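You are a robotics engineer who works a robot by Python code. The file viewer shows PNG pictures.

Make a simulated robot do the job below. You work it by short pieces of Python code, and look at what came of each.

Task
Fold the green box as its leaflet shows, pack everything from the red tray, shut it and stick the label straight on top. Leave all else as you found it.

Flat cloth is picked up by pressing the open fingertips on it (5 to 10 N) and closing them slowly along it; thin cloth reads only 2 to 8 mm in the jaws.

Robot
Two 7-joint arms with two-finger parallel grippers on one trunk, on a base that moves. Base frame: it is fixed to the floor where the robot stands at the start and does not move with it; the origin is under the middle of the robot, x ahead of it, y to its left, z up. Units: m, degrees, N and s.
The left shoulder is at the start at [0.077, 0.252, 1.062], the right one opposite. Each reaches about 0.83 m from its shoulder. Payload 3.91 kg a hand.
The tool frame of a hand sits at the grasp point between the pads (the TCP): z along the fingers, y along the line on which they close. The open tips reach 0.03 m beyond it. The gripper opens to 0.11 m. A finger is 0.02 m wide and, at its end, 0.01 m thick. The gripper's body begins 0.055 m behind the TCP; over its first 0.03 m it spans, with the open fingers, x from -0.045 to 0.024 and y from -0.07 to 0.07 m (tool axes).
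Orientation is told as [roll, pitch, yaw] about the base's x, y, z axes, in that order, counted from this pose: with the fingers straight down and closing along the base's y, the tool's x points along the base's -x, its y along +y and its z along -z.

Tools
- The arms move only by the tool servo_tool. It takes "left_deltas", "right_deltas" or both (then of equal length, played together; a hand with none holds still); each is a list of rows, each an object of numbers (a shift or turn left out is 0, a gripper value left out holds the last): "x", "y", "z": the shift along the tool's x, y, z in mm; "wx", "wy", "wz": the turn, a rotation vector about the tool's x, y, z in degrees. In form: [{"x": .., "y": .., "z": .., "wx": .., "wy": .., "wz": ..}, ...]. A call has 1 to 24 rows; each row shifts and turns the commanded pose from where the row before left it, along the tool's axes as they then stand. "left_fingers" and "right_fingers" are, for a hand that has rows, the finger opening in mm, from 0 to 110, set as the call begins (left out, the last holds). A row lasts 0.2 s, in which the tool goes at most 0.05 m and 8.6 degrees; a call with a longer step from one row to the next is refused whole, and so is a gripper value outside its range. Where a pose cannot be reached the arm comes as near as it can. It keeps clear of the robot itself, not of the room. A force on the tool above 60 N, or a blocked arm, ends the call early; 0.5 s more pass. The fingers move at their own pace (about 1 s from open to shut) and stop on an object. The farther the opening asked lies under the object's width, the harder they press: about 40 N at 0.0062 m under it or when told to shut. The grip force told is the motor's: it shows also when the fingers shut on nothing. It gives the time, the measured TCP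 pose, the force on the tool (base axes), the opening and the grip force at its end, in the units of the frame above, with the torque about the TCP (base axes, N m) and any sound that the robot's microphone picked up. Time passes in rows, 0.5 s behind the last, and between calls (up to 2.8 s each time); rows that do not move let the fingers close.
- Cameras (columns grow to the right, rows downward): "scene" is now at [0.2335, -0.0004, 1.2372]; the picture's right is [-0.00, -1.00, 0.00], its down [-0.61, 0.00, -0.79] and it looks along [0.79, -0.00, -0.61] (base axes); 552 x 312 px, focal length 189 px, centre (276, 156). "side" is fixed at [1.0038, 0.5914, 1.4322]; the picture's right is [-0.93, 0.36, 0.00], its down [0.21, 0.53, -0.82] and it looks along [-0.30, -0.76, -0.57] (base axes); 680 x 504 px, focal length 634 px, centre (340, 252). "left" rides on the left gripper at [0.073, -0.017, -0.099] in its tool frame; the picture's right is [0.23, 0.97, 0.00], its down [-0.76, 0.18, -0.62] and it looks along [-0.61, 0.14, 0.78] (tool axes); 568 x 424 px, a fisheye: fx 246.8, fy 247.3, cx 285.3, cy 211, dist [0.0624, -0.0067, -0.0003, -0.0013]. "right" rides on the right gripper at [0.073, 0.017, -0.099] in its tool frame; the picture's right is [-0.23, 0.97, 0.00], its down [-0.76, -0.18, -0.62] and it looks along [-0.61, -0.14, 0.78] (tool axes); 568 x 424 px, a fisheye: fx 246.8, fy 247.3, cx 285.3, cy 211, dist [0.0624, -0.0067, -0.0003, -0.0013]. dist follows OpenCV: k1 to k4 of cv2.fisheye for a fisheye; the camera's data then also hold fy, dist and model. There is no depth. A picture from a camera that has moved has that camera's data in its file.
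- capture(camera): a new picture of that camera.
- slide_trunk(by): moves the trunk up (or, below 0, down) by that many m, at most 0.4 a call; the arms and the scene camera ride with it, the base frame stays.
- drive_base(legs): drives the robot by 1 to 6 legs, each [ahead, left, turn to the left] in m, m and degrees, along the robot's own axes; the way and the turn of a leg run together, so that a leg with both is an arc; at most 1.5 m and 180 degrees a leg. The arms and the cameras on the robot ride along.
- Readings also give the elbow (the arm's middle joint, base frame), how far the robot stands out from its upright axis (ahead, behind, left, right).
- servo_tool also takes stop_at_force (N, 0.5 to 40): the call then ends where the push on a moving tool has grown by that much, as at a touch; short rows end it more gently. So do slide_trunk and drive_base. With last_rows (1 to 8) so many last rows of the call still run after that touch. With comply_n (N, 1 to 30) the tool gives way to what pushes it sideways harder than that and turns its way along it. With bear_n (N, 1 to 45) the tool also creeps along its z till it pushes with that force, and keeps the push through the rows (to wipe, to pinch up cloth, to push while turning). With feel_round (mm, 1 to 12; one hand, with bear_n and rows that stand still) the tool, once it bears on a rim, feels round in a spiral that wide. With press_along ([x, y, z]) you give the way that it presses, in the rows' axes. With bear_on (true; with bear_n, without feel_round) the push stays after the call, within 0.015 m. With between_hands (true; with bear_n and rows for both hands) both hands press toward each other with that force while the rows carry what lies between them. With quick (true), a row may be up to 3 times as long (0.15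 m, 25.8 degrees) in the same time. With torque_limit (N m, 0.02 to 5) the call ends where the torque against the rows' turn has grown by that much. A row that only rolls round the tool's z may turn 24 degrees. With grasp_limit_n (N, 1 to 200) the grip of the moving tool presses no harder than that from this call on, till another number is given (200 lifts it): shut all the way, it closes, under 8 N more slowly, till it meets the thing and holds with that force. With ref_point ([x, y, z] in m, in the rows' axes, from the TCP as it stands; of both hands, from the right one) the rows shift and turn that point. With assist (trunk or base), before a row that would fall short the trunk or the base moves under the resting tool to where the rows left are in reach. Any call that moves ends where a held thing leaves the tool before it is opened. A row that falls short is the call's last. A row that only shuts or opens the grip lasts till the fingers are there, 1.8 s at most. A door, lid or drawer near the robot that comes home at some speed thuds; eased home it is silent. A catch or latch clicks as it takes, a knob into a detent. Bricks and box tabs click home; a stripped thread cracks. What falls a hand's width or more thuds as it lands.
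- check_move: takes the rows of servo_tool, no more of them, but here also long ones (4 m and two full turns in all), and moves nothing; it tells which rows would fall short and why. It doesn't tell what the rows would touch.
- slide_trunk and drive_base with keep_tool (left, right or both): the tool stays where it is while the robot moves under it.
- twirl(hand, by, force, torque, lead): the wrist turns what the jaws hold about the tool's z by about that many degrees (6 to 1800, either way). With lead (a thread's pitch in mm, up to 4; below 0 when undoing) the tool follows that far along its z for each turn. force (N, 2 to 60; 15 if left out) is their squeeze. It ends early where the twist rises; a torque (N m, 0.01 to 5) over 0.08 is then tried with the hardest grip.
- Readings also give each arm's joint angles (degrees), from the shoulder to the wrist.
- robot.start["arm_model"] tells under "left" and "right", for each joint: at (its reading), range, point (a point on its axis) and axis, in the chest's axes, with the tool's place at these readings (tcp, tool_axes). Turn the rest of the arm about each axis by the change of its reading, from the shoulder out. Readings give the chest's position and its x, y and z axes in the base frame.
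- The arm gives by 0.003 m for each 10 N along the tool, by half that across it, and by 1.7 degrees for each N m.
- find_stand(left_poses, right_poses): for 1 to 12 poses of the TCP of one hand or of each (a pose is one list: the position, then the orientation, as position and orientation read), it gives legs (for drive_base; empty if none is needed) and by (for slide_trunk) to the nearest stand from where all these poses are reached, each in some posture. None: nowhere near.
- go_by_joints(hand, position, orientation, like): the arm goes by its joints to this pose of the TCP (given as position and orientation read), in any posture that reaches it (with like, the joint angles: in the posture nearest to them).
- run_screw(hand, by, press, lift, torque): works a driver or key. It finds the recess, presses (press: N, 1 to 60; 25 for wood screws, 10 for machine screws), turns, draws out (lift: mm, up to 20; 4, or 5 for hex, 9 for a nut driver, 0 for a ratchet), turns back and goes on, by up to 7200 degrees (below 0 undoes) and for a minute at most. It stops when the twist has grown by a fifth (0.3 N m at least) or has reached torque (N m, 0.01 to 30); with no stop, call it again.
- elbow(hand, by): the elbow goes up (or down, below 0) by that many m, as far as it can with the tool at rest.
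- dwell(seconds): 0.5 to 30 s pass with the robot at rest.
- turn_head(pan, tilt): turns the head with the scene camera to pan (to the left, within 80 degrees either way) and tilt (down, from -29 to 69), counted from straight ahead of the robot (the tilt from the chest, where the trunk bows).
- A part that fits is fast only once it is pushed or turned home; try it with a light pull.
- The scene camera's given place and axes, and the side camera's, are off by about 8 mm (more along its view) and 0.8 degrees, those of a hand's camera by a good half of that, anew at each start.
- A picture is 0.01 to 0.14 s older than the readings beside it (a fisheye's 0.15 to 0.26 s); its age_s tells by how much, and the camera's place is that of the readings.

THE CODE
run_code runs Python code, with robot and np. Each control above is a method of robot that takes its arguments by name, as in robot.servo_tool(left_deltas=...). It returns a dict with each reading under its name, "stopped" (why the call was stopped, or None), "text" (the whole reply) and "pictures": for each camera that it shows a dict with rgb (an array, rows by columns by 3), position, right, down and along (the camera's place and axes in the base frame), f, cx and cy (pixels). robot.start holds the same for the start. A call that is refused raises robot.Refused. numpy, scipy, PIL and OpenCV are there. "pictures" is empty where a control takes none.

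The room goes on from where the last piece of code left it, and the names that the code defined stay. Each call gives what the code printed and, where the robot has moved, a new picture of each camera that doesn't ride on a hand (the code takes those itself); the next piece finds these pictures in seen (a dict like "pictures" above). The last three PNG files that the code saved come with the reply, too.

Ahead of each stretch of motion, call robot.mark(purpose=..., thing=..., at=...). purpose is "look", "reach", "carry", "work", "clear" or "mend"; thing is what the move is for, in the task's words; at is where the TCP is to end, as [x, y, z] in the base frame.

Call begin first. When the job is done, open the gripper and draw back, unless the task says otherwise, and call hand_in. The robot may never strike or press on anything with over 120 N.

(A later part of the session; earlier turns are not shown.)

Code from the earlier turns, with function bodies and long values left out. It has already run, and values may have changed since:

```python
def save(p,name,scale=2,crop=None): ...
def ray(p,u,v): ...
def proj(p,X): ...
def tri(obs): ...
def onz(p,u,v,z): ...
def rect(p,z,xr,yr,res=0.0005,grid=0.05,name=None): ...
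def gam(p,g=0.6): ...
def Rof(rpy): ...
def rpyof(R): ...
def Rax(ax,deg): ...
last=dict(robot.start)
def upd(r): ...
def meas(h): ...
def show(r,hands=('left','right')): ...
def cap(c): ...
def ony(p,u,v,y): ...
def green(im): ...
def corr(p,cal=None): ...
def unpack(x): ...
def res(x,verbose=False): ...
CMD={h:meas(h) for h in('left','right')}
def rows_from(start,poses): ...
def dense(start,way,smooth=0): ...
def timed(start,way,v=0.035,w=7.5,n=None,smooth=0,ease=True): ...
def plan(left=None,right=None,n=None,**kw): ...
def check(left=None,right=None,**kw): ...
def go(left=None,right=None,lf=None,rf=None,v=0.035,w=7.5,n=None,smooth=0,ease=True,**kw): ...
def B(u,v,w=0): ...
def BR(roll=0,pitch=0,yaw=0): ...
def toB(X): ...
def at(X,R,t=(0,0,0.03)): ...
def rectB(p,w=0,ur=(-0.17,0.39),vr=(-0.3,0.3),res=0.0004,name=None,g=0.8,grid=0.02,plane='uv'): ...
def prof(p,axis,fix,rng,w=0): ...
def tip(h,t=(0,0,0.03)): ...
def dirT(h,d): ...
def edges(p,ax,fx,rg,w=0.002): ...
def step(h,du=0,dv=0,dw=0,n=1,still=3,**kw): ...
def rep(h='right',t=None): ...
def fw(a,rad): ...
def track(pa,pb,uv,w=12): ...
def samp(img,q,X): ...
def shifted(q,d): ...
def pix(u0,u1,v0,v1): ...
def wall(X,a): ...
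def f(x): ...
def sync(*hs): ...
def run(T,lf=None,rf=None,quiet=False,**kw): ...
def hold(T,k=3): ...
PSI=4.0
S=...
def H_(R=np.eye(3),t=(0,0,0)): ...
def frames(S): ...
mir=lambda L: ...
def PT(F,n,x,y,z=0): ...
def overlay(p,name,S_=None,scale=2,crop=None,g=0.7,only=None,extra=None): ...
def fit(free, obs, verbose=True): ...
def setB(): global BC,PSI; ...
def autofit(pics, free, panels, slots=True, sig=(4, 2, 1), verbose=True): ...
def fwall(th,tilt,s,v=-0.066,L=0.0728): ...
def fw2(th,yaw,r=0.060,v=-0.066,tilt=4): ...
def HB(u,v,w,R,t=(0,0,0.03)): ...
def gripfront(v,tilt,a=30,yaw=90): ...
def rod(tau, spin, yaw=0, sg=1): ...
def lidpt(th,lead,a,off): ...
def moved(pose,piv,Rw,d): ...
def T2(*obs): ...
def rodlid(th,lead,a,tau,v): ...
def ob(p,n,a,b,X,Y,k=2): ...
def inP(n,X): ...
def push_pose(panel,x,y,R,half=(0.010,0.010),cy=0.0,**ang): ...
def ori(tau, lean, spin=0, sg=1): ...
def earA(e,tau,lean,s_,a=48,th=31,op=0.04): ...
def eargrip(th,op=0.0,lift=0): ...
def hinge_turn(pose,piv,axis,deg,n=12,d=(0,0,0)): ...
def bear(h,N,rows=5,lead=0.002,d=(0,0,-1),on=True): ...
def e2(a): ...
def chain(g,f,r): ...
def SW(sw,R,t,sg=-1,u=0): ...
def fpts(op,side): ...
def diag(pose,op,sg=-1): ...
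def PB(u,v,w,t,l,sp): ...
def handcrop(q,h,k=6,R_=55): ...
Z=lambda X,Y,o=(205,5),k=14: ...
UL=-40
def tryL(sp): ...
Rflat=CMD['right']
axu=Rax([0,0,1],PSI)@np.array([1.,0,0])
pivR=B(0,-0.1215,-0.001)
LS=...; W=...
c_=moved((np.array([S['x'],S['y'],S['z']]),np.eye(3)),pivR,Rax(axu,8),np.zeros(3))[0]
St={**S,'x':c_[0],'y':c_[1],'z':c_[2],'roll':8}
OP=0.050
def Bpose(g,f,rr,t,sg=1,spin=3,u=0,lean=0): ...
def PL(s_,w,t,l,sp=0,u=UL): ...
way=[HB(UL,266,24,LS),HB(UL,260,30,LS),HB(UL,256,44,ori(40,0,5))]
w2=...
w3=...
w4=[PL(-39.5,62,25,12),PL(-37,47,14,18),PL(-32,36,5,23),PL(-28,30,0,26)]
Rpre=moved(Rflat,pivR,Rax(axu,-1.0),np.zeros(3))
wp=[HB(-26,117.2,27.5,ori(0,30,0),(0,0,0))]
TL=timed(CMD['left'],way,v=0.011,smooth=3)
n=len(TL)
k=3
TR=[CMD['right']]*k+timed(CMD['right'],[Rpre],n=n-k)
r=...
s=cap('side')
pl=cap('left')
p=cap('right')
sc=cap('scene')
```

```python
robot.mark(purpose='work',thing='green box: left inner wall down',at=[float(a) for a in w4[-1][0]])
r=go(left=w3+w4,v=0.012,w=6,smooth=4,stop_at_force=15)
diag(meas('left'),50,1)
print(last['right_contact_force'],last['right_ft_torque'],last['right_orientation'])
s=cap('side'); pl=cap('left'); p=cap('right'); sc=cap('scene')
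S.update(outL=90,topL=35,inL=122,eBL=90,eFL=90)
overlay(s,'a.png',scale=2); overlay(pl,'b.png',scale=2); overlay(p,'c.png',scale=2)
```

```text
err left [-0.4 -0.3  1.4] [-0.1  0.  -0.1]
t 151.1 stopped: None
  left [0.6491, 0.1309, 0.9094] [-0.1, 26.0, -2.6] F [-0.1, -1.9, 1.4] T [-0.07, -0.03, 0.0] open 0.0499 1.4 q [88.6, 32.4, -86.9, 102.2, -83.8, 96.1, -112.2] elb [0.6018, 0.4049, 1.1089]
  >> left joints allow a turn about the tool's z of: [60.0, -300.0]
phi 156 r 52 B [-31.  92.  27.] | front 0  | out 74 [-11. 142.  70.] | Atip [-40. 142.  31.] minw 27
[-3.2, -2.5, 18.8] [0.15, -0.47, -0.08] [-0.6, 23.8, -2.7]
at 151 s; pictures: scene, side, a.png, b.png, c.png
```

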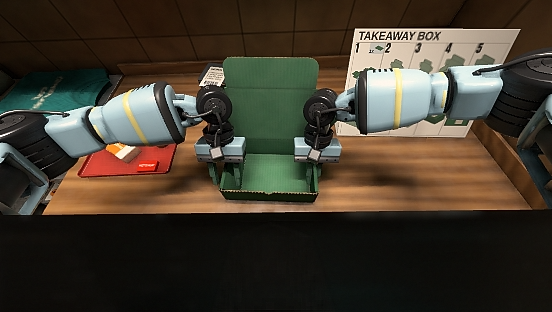

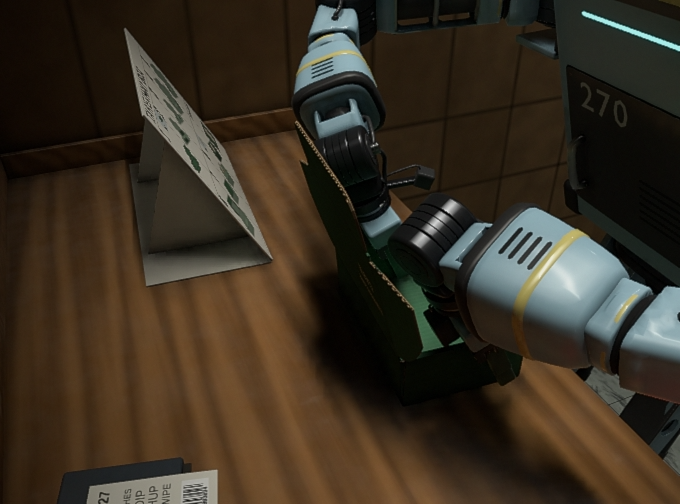

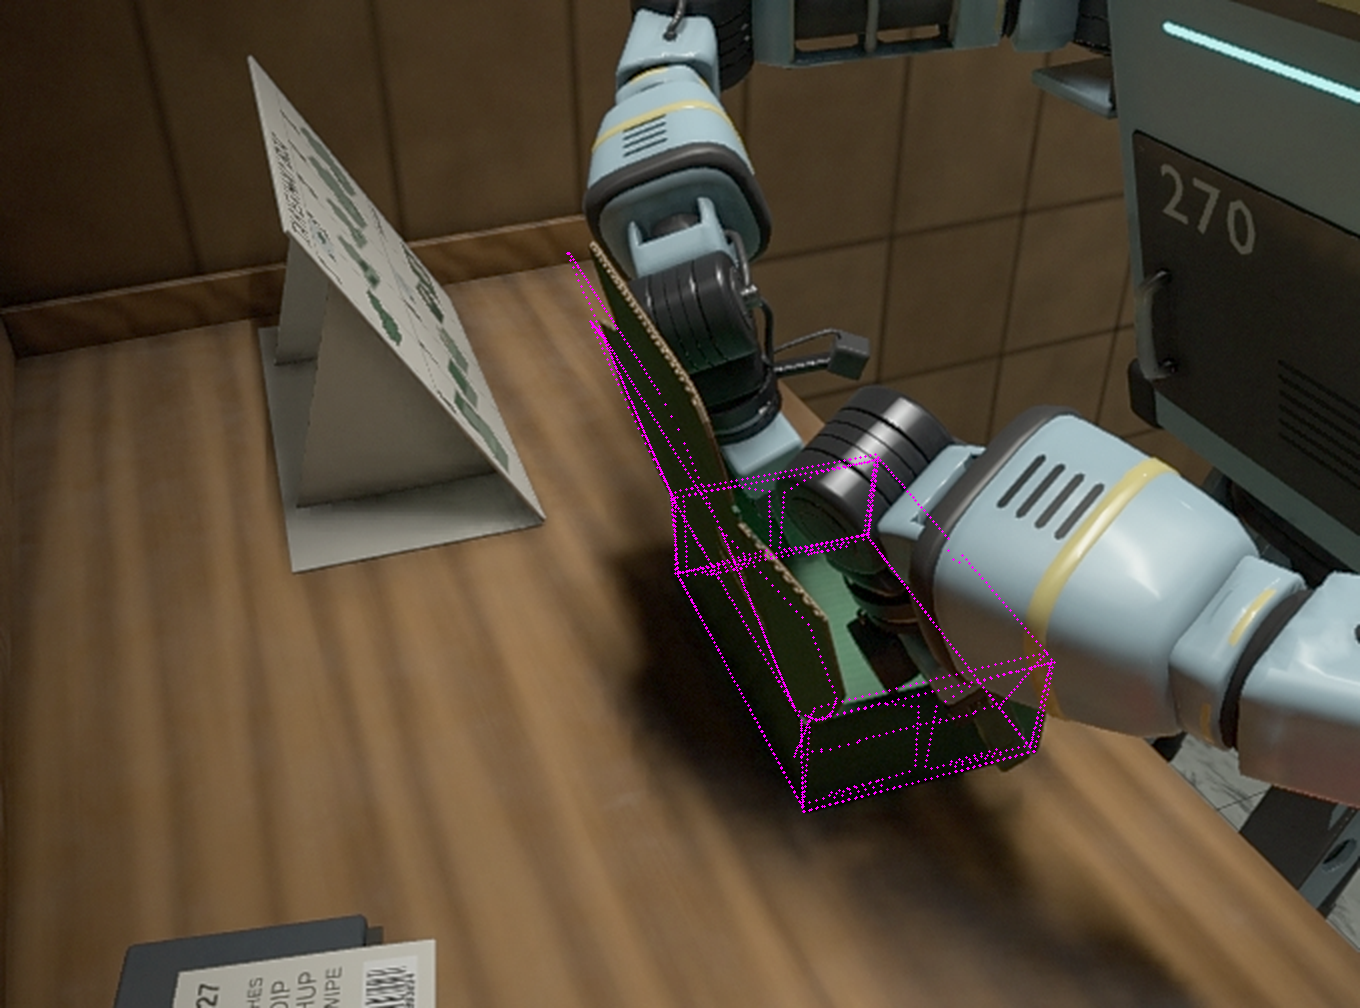

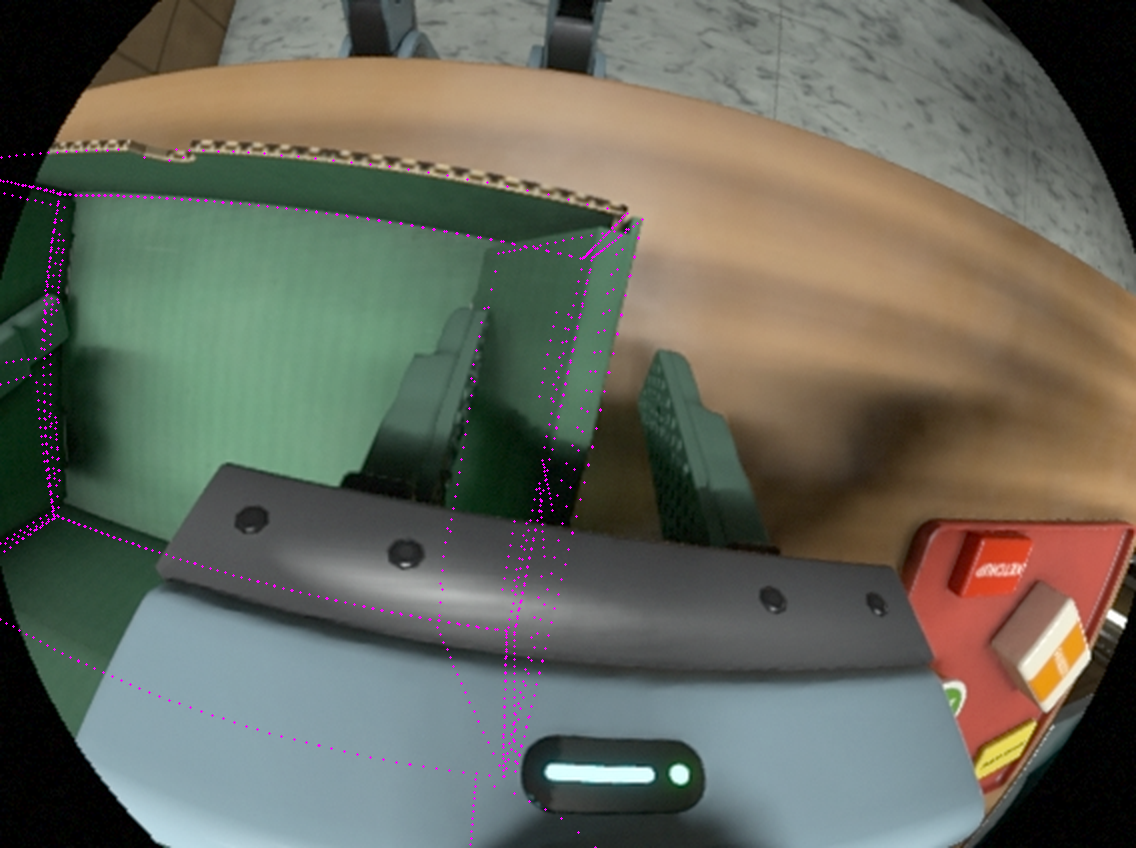

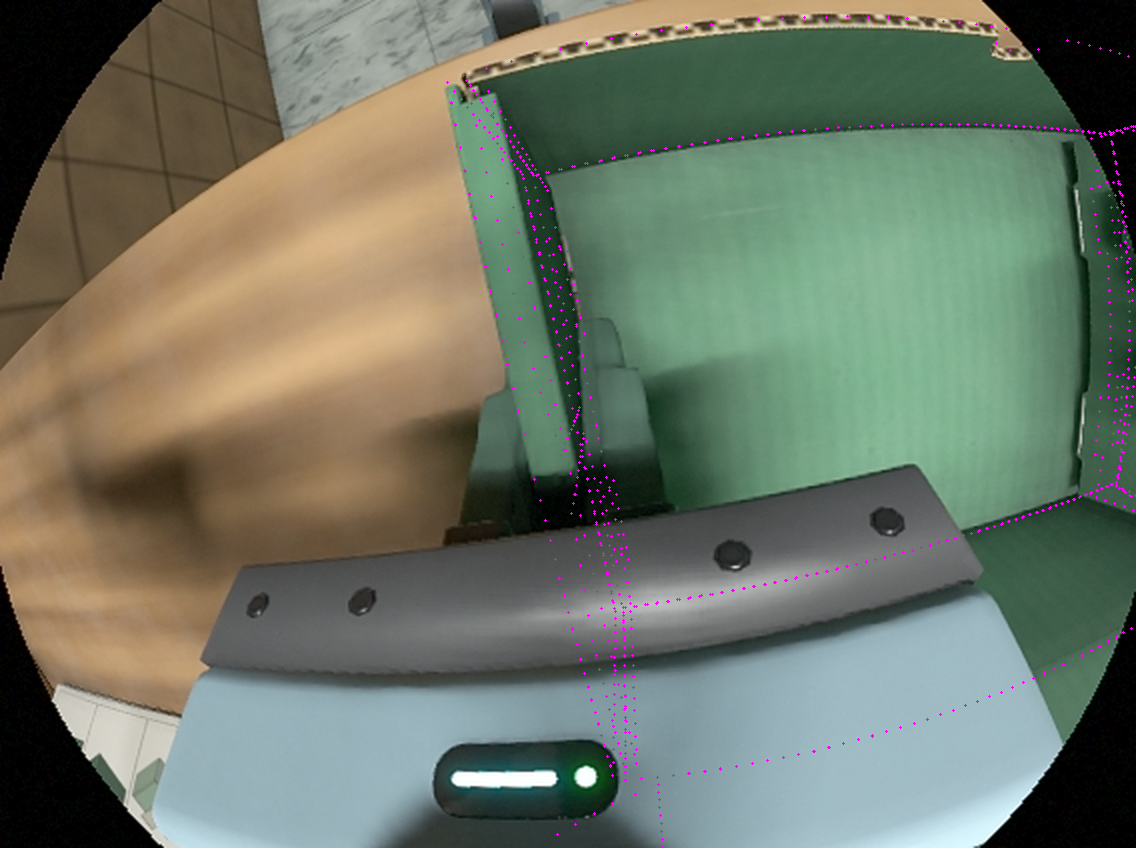

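```python
q1=HB(-26.5,117.0,43,ori(0,27.5,0),(0,0,0)); q2=HB(-27,117.0,27.5,ori(0,30,0),(0,0,0))
robot.mark(purpose='work',thing='green box: left inner wall out against the ears, top down, tabs into slots',at=[float(a) for a in q1[0]+[0,0,-0.006]])
r=go(left=[q1],lf=16,n=3,ease=False)
if not r['stopped']:
    T={'left':[q1]+timed(q1,[q2],n=4,ease=False)+[q2]*2}
    r=run(T,lf=9.6)
print(tip('left'),last['right_contact_force'])
pl=cap('left'); save(gam(pl,0.6),'c.png',6,crop=(200,70,380,280))
```

```text
err left [ 0.5 -1.9 11.9] [-1.5  0.1 -0.1]
t 152.4 stopped: None
  left [0.6503, 0.129, 0.9059] [-1.7, 27.5, -3.4] F [-2.6, -3.6, 28.6] T [-0.6, 0.02, 0.06] open 0.0199 21.8 q [87.8, 32.0, -86.5, 100.1, -82.7, 95.9, -114.3] elb [0.5984, 0.4005, 1.107]
  >> left joints allow a turn about the tool's z of: [50.0, -290.0]
  err left [ 5.3 -0.3 22.8] [-1.   0.2 -0.4]
t 154.3 stopped: stopped in row 6 (left hand): the force on the tool passed its limit at 61 N (the readings are from after the stop); the commanded pose is now the measured one
  left [0.6546, 0.1306, 0.9013] [-1.2, 30.1, -3.5] F [0.5, 4.0, -1.1] T [-0.09, -0.23, -0.09] open 0.013 17.7 q [87.6, 31.0, -86.4, 97.4, -81.1, 97.8, -115.8] elb [0.6024, 0.3976, 1.1028]
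  >> left joints allow a turn about the tool's z of: [50.0, -290.0]
  >> stops so far: 1, the hardest at 61 N
  >> stopped in row 6 (left hand): the force on the tool passed its limit at 61 N (the readings are from after the stop); the commanded pose is now the measured one
[-36.8 116.5  24.4] [1.1, -4.1, 0.4]
at 155 s; hardest force stop 61 N; pictures: scene, side, c.png
```

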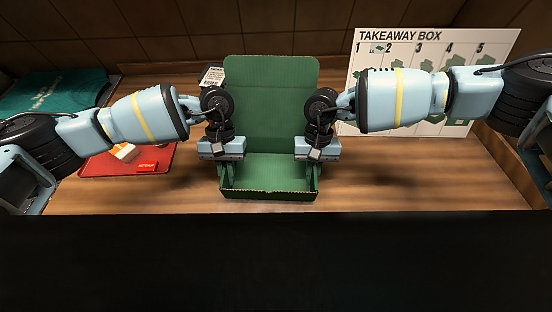

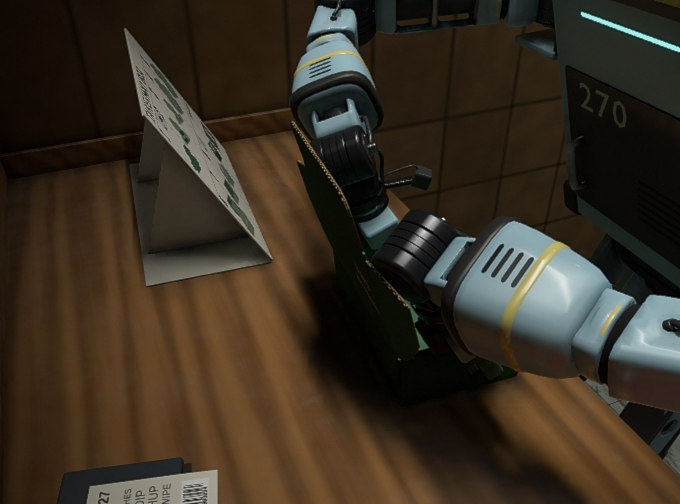

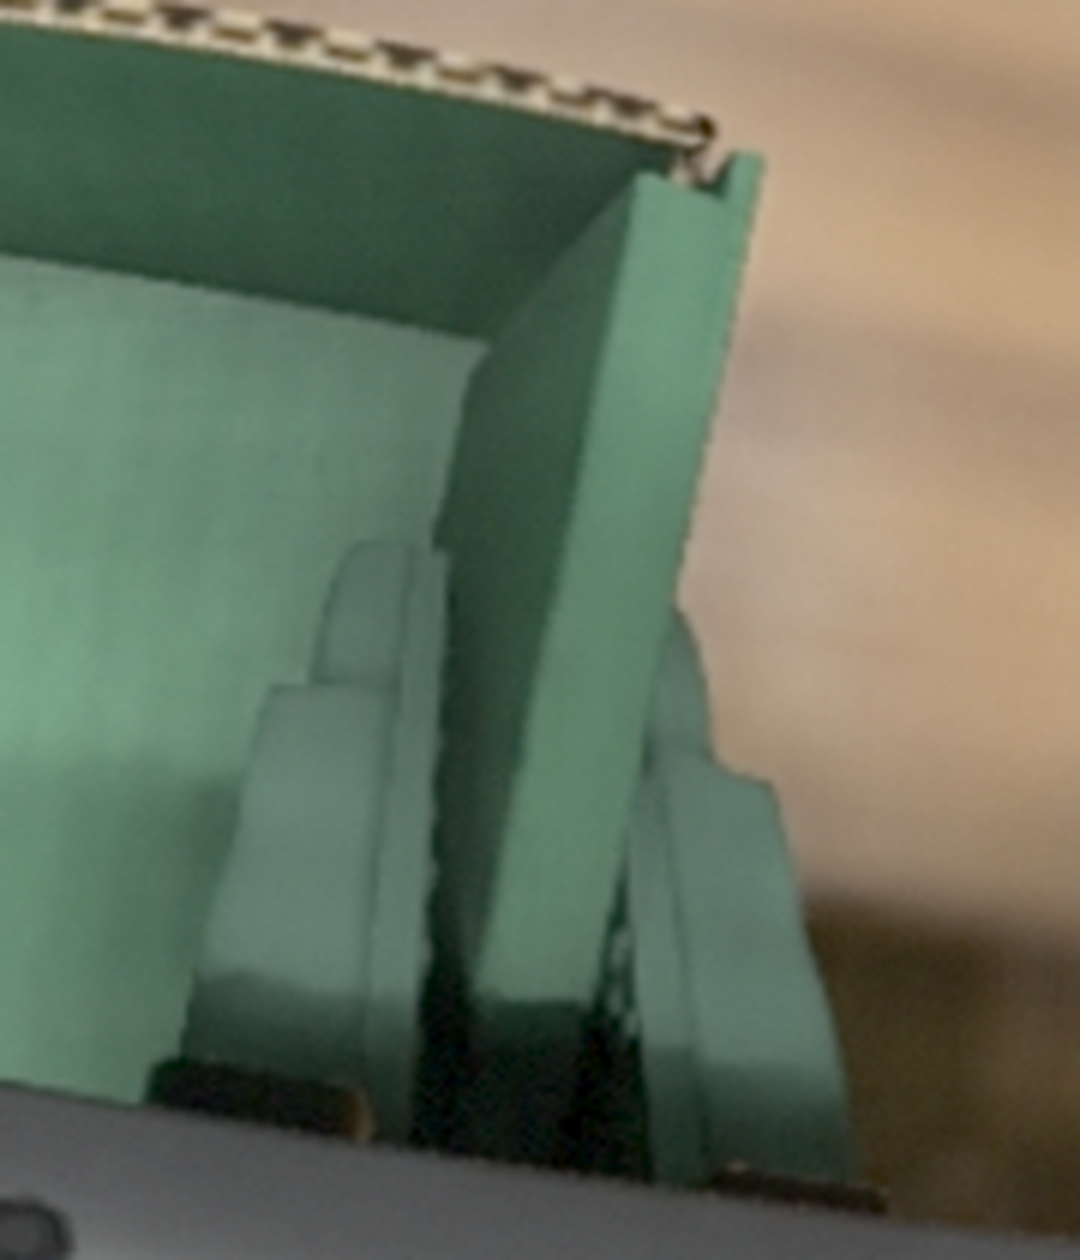

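```python
sync()
robot.mark(purpose='mend',thing='green box: left inner wall out against the ears',at=[float(a) for a in meas('left')[0]])
r=upd(robot.servo_tool(left_deltas=[{}]*3,left_fingers=3)); show(r)
print(tip('left'))
pl=cap('left'); save(gam(pl,0.6),'c.png',6,crop=(200,70,380,280))
p=cap('right'); save(gam(p,0.6),'b.png',5,crop=(470,50,568,280))
```

```text
t 155.3 stopped: None
  left [0.6547, 0.1304, 0.9005] [-0.2, 30.3, -2.9] F [-0.8, 5.6, -1.4] T [0.26, -0.2, 0.01] open 0.0091 27.7 q [87.6, 30.7, -86.8, 97.0, -81.4, 98.1, -115.6] elb [0.6046, 0.3961, 1.1003]
  right [0.6615, -0.1041, 0.888] [-0.3, 23.9, -2.5] F [0.2, -4.5, 2.9] T [-0.02, 0.07, 0.03] open 0.009 34.4 q [105.3, 25.7, -111.1, 97.9, -72.3, 75.7, -111.0] elb [0.6335, -0.3678, 1.1781]
  >> left joints allow a turn about the tool's z of: [50.0, -290.0]
  >> stops so far: 1, the hardest at 61 N
[-36.8 116.7  23.6]
at 155 s; pictures: scene, side, c.png, b.png
```

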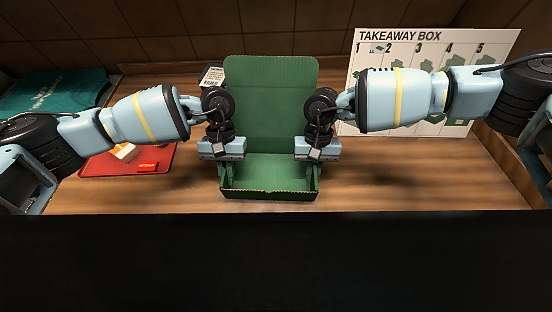

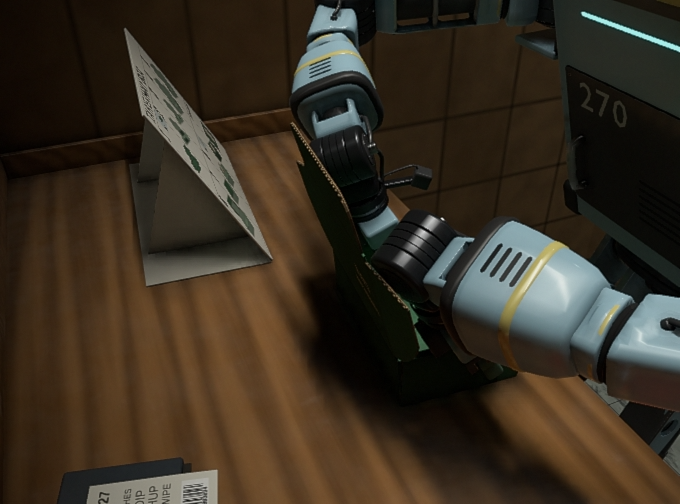

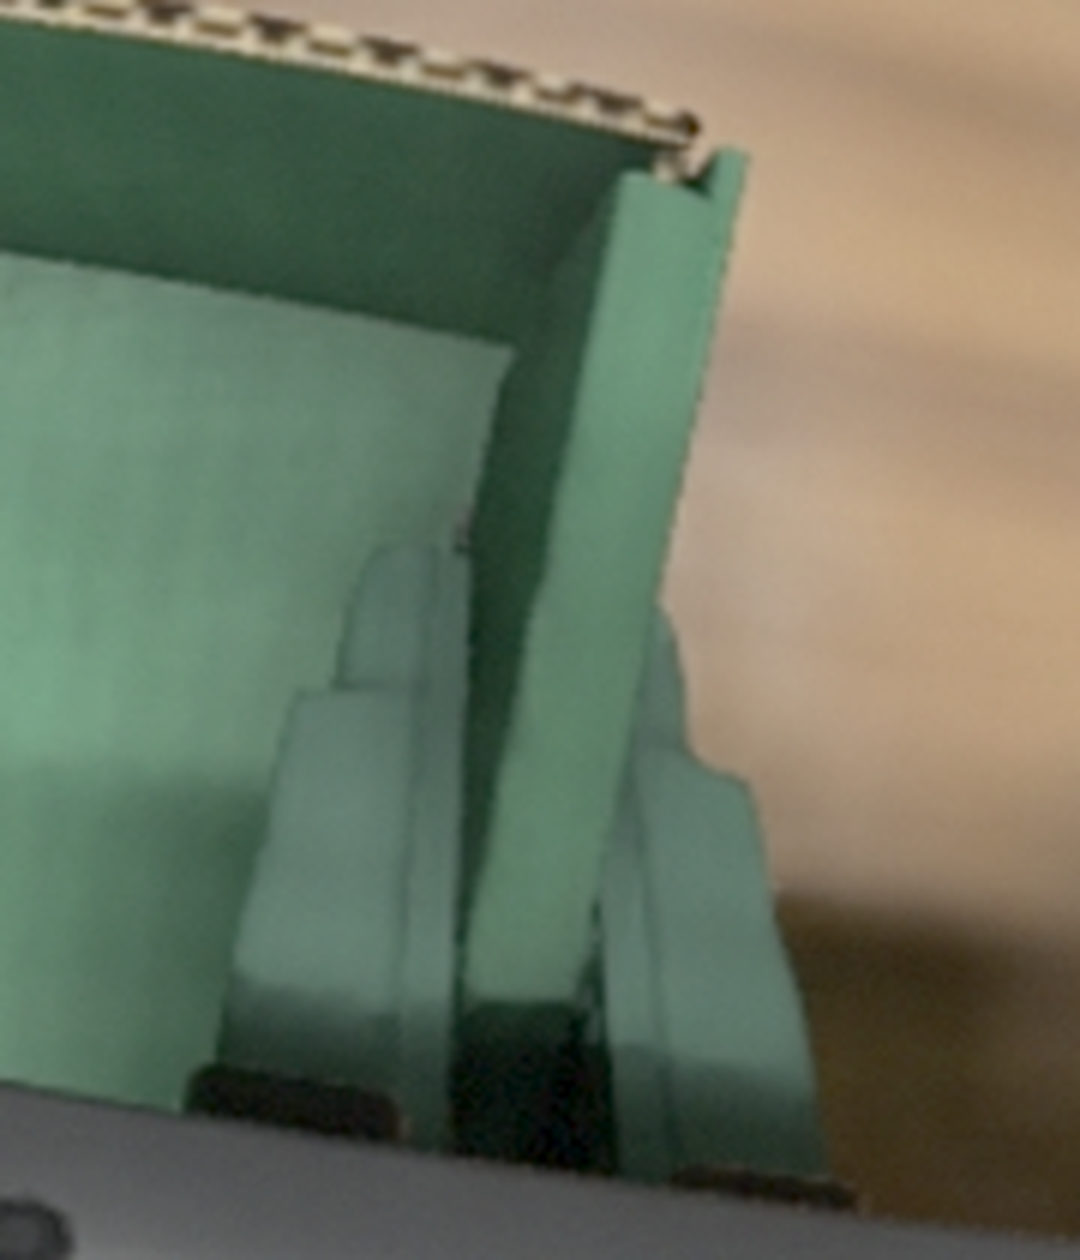

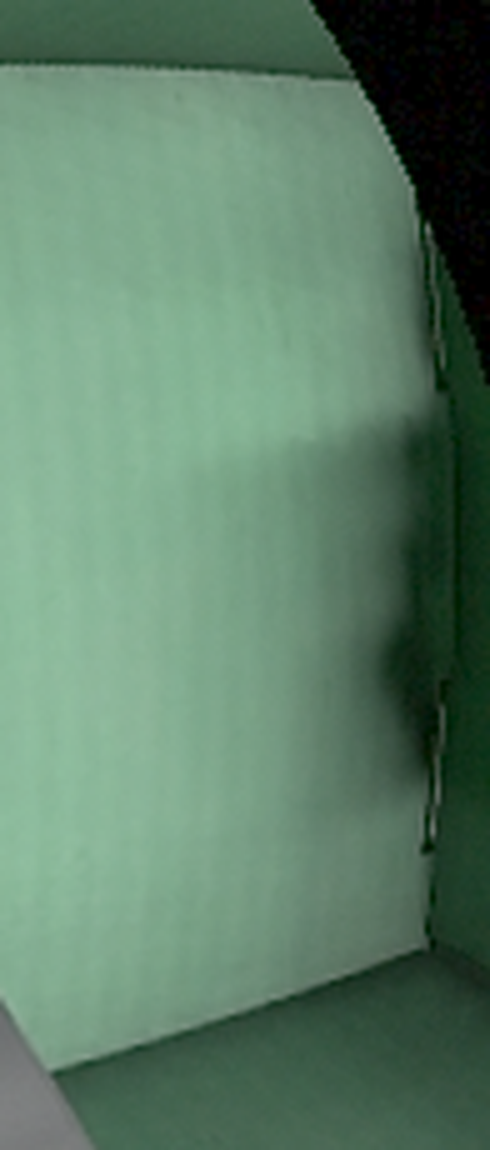

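```python
robot.mark(purpose='work',thing='green box: press the left wall\'s top down, tabs into slots',at=[float(a) for a in meas('left')[0]+[0,0,-0.012]])
r=upd(robot.servo_tool(left_deltas=[{}],left_fingers=9.8)); show(r,('left',))
if last['left_finger_force']<9 and last['left_opening']<0.0108:
    sync('left'); r=bear('left',37,rows=8,lead=0.003,on=False)
print(tip('left'),last['right_contact_force'])
pl=cap('left'); save(gam(pl,0.6),'c.png',6,crop=(200,70,380,280))
p=cap('right'); save(gam(p,0.6),'b.png',5,crop=(470,50,568,280))
```

```text
t 156.5 stopped: None
  left [0.6545, 0.1299, 0.9006] [-0.6, 30.4, -3.4] F [0.4, 5.1, -0.4] T [0.1, -0.02, -0.02] open 0.0112 2.8 q [87.5, 30.8, -86.7, 97.0, -81.2, 98.1, -115.9] elb [0.6012, 0.3976, 1.1061]
  >> left joints allow a turn about the tool's z of: [50.0, -290.0]
  >> stops so far: 1, the hardest at 61 N
[-37.  116.1  23.7] [-0.6, -5.1, 3.2]
at 156 s; pictures: scene, side, c.png, b.png
```

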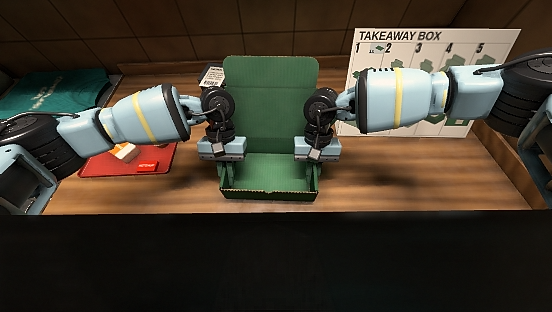

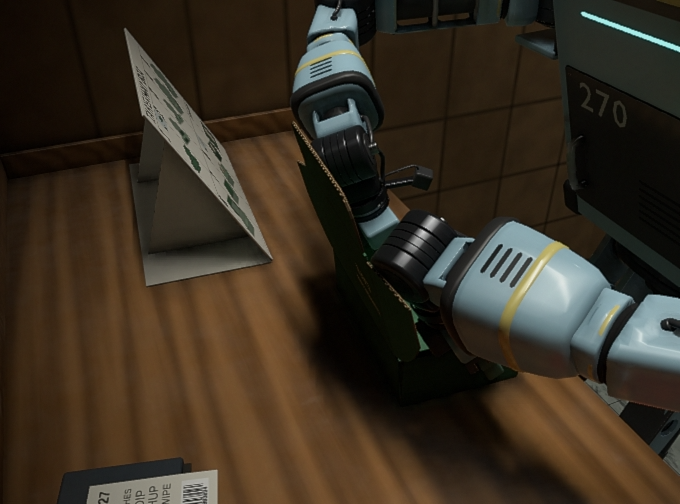

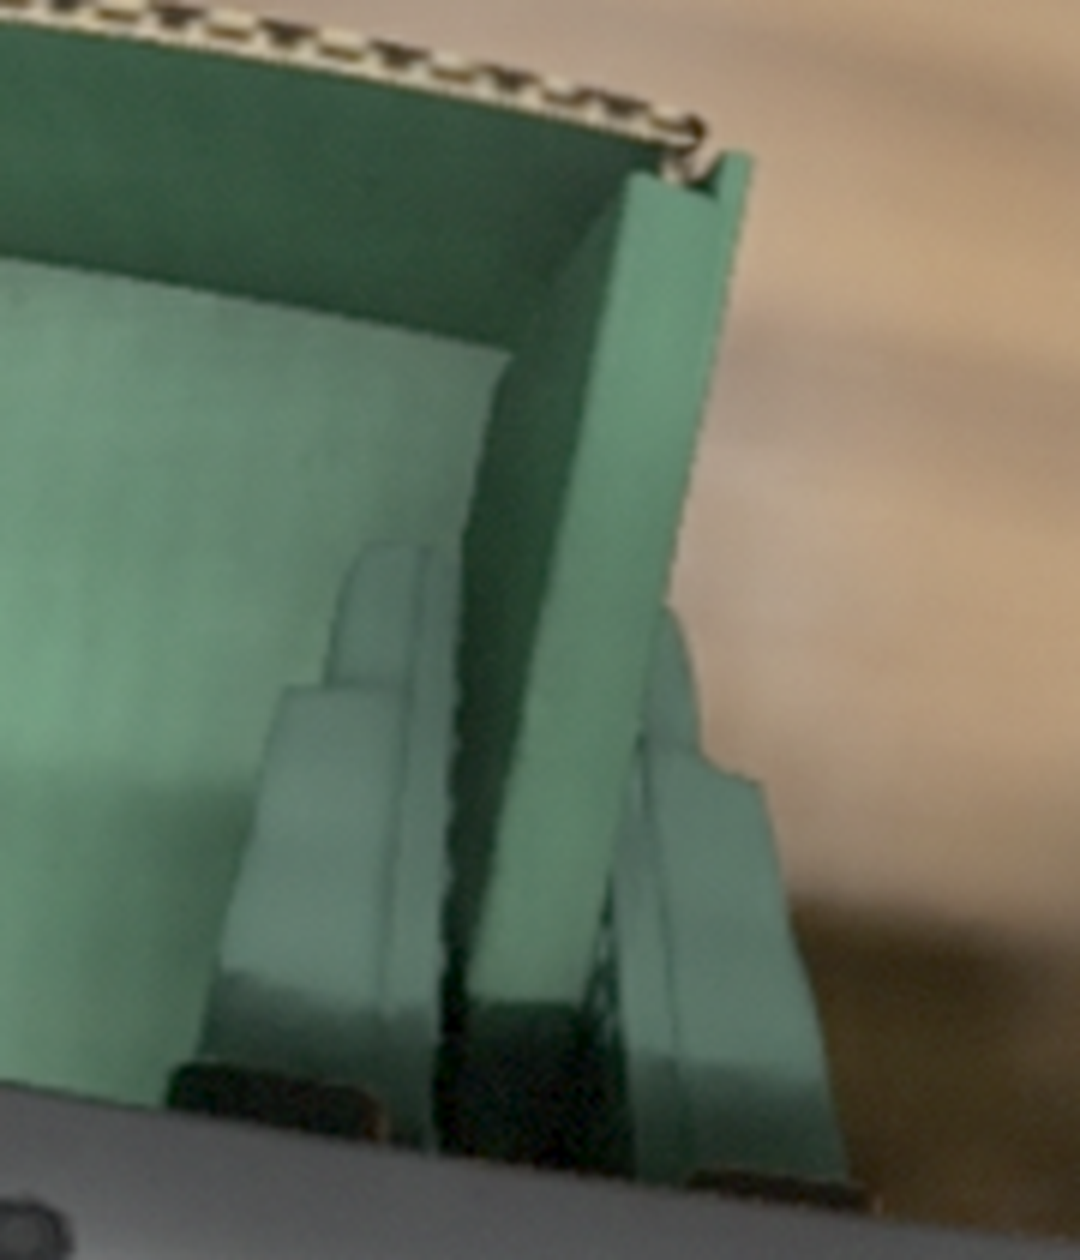

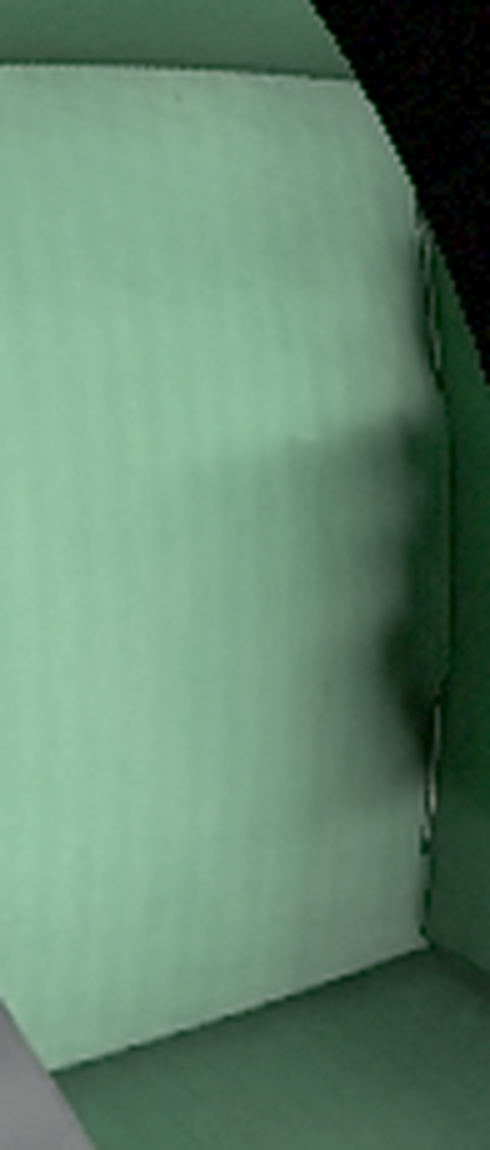

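```python
r=run({'left':[(CMD['left'][0]+Rax([0,0,1],PSI)@np.array([0,0.0018,0]),CMD['left'][1])]*2})
if last['left_finger_force']<9 and last['left_opening']<0.0112:
    r=bear('left',37,rows=8,lead=0.003,on=False)
print(tip('left'),last['right_contact_force'])
pl=cap('left'); save(gam(pl,0.6),'c.png',6,crop=(200,40,380,280))
p=cap('right'); save(gam(p,0.6),'b.png',5,crop=(470,50,568,280))
```

```text
err left [-0.1 -1.3 -1.5] [ 0.4  0.3 -0. ]
t 157.1 stopped: None
  left [0.6546, 0.1305, 0.9001] [-0.8, 30.4, -3.3] F [0.8, 2.1, -1.6] T [0.1, -0.07, -0.03] open 0.0107 1.3 q [87.4, 30.9, -86.6, 97.0, -81.3, 98.0, -116.1] elb [0.6019, 0.398, 1.1021]
  >> left joints allow a turn about the tool's z of: [50.0, -290.0]
  >> stops so far: 1, the hardest at 61 N
t 158.9 stopped: None
  left [0.6555, 0.1314, 0.8921] [-1.1, 26.6, -3.5] F [-5.1, 7.9, 34.8] T [0.03, -2.08, 0.01] open 0.011 3.6 q [86.9, 31.5, -87.0, 98.4, -85.0, 95.5, -116.0] elb [0.6016, 0.4005, 1.1]
  >> left joints allow a turn about the tool's z of: [50.0, -290.0]
  >> stops so far: 1, the hardest at 61 N
[-34.3 117.4  14.3] [3.3, -3.0, 3.1]
at 159 s; pictures: scene, side, c.png, b.png
```

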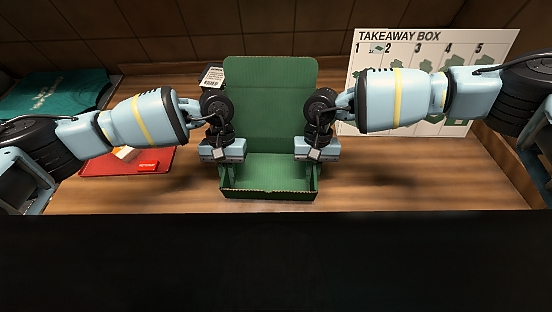

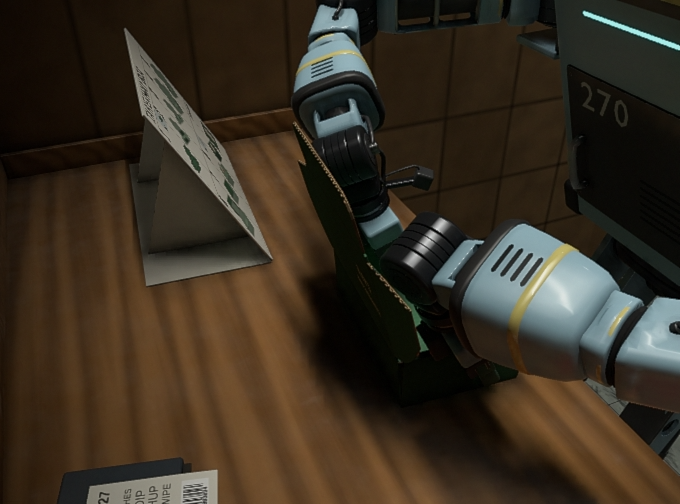

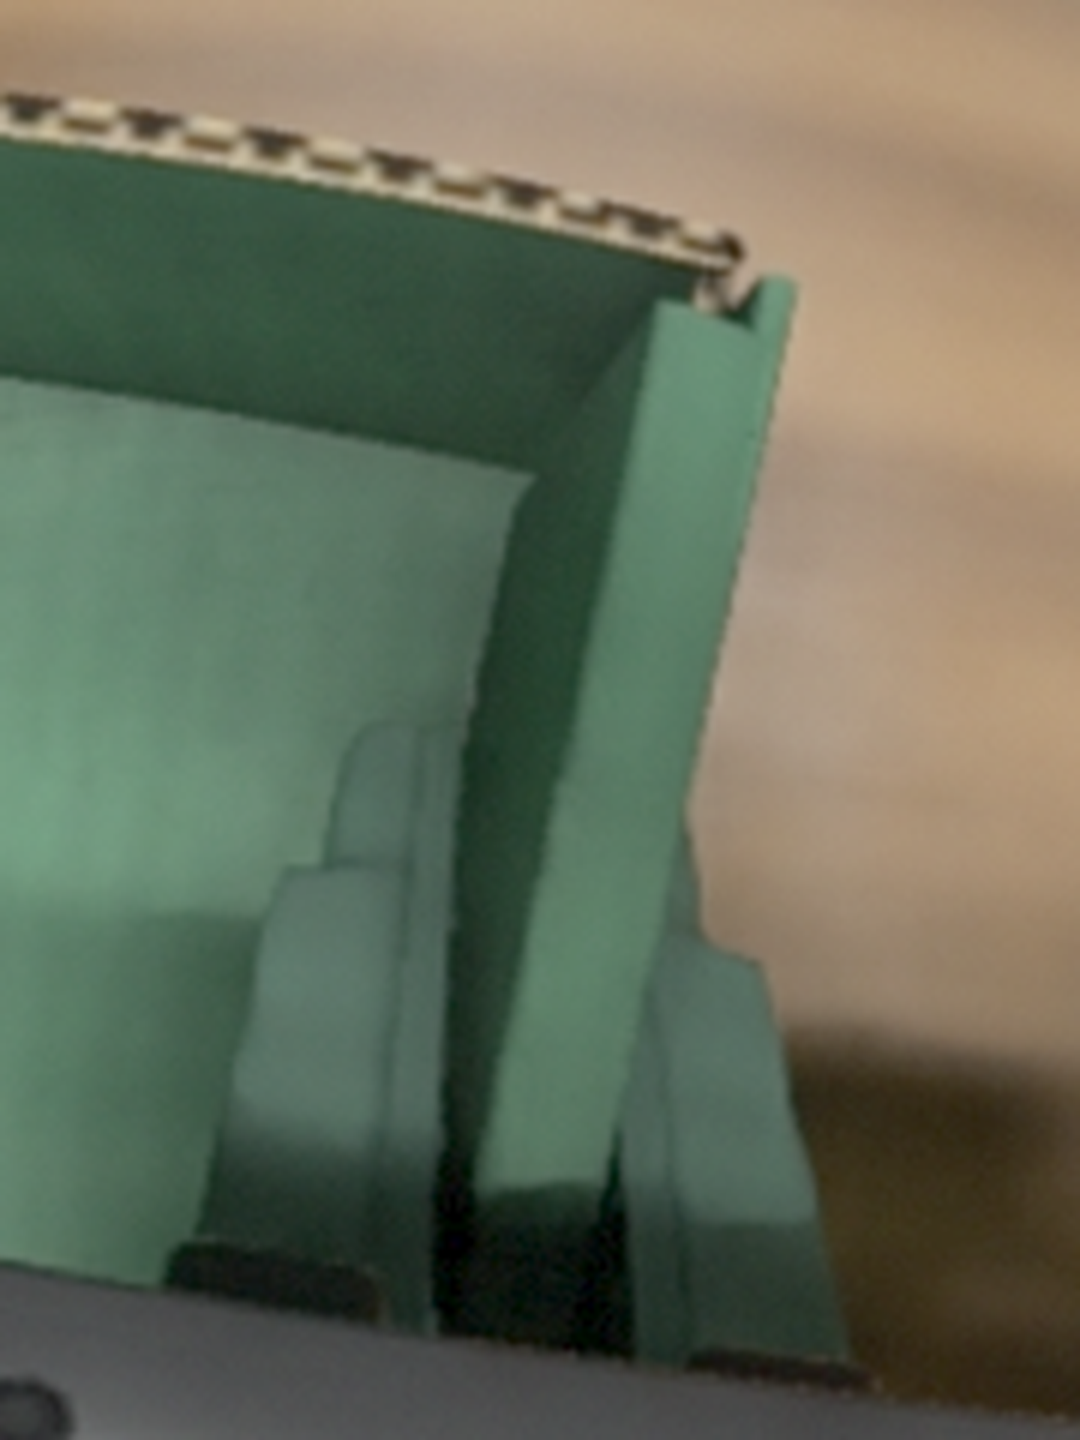

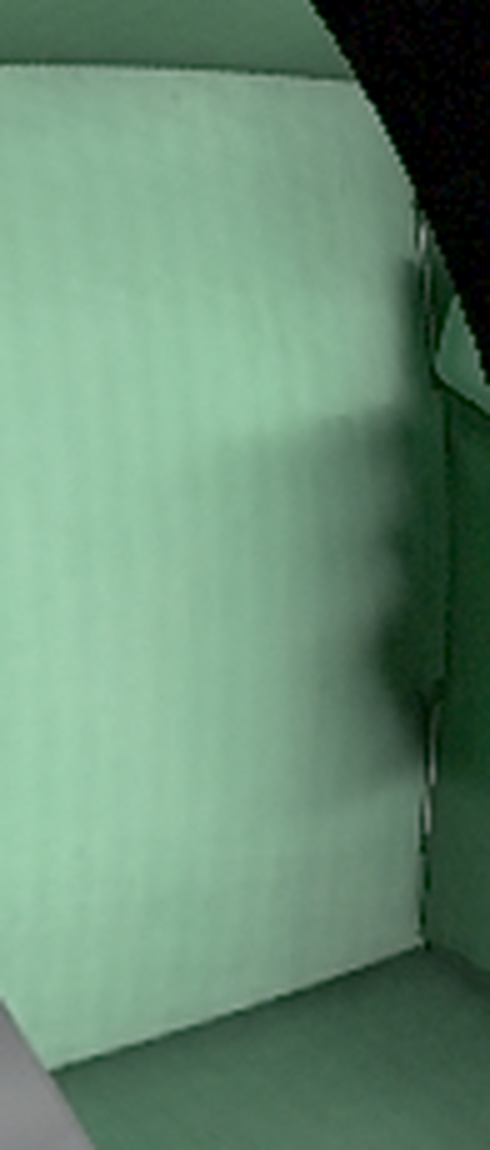

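```python
r=upd(robot.servo_tool(left_deltas=[{}]*3,left_fingers=6.5)); show(r,('left',))
print(tip('left'),last['right_contact_force'])
pl=cap('left'); save(gam(pl,0.6),'c.png',6,crop=(200,40,380,280))
p=cap('right'); save(gam(p,0.6),'b.png',5,crop=(470,50,568,280))
```

```text
t 159.9 stopped: None
  left [0.6555, 0.1318, 0.892] [-0.9, 26.5, -3.7] F [-5.2, 9.3, 36.8] T [0.18, -2.16, -0.23] open 0.0094 23.8 q [86.9, 31.5, -87.0, 98.4, -85.1, 95.6, -116.1] elb [0.6016, 0.4005, 1.1]
  >> left joints allow a turn about the tool's z of: [50.0, -290.0]
  >> stops so far: 1, the hardest at 61 N
[-34.3 118.   14.2] [3.1, -3.3, 0.6]
at 160 s; pictures: scene, side, c.png, b.png
```

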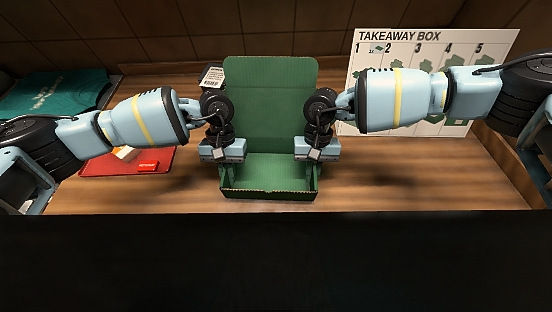

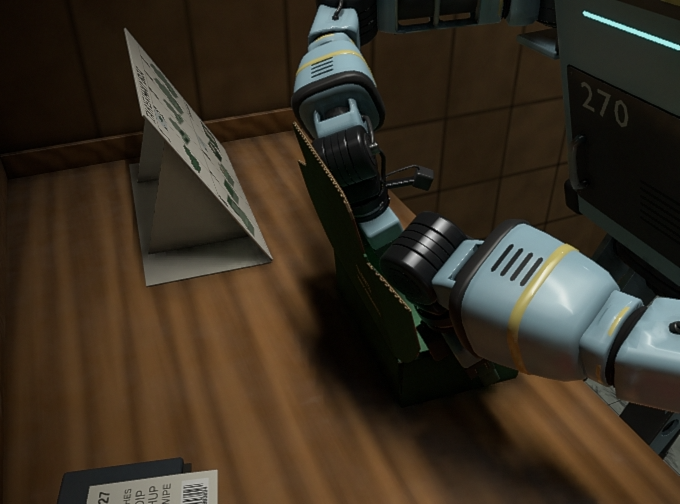

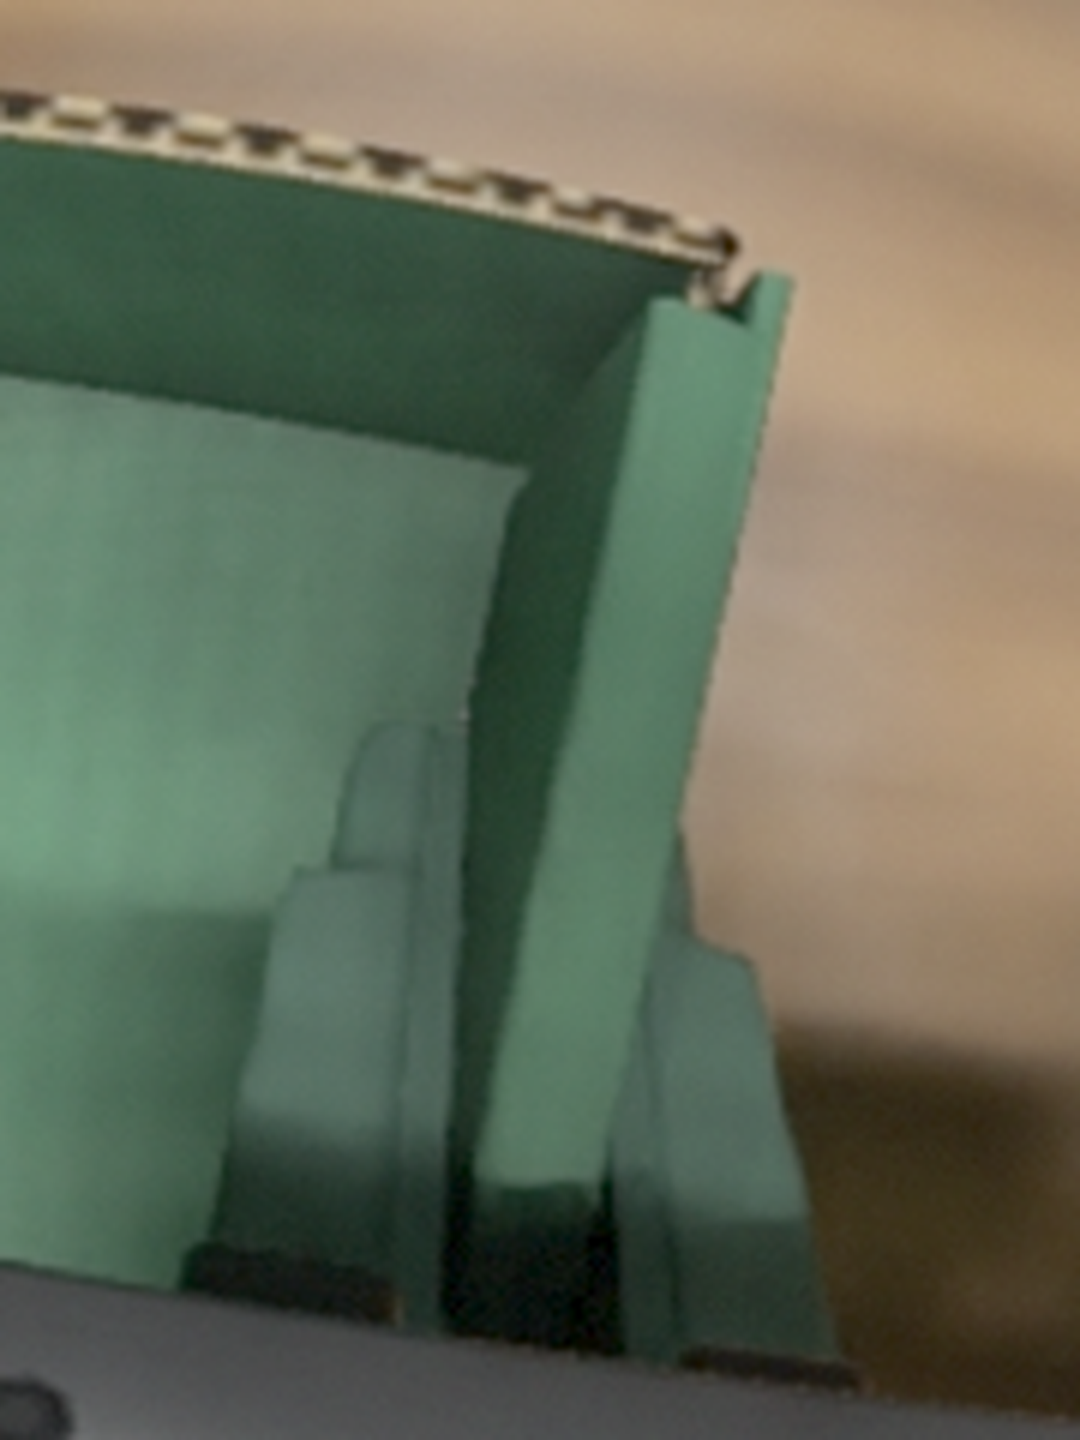

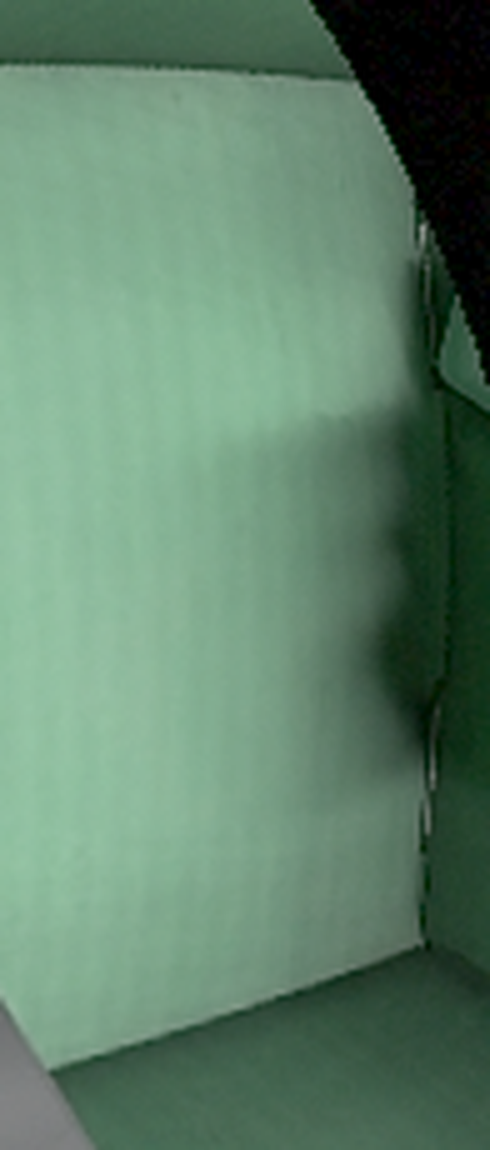

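```python
p0,Rq=CMD['left']; axu=Rax([0,0,1],PSI)@np.array([1.,0,0])
q=moved((p0,Rq),B(0,0.118,0.076),Rax(axu,0.9),Rax([0,0,1],PSI)@np.array([0,0.001,0]))
r=run({'left':[q]*3},lf=0)
pl=cap('left'); save(gam(pl,0.6),'c.png',6,crop=(200,40,380,280))
p=cap('right'); save(gam(p,0.6),'b.png',5,crop=(470,50,568,280)); print(tip('left'))
```

```text
err left [ 1.2 -0.2  9. ] [-0.5 -0.1 -0.2]
t 160.6 stopped: None
  left [0.6556, 0.1317, 0.892] [-0.7, 26.5, -3.5] F [-5.6, 4.7, 33.7] T [-0.26, -2.03, 0.1] open 0.0094 39.9 q [87.0, 31.4, -87.2, 98.4, -85.1, 95.8, -115.8] elb [0.6016, 0.4005, 1.1]
  >> left joints allow a turn about the tool's z of: [50.0, -290.0]
  >> stops so far: 1, the hardest at 61 N
[-34.2 117.9  14.2]
at 161 s; pictures: scene, side, c.png, b.png
```

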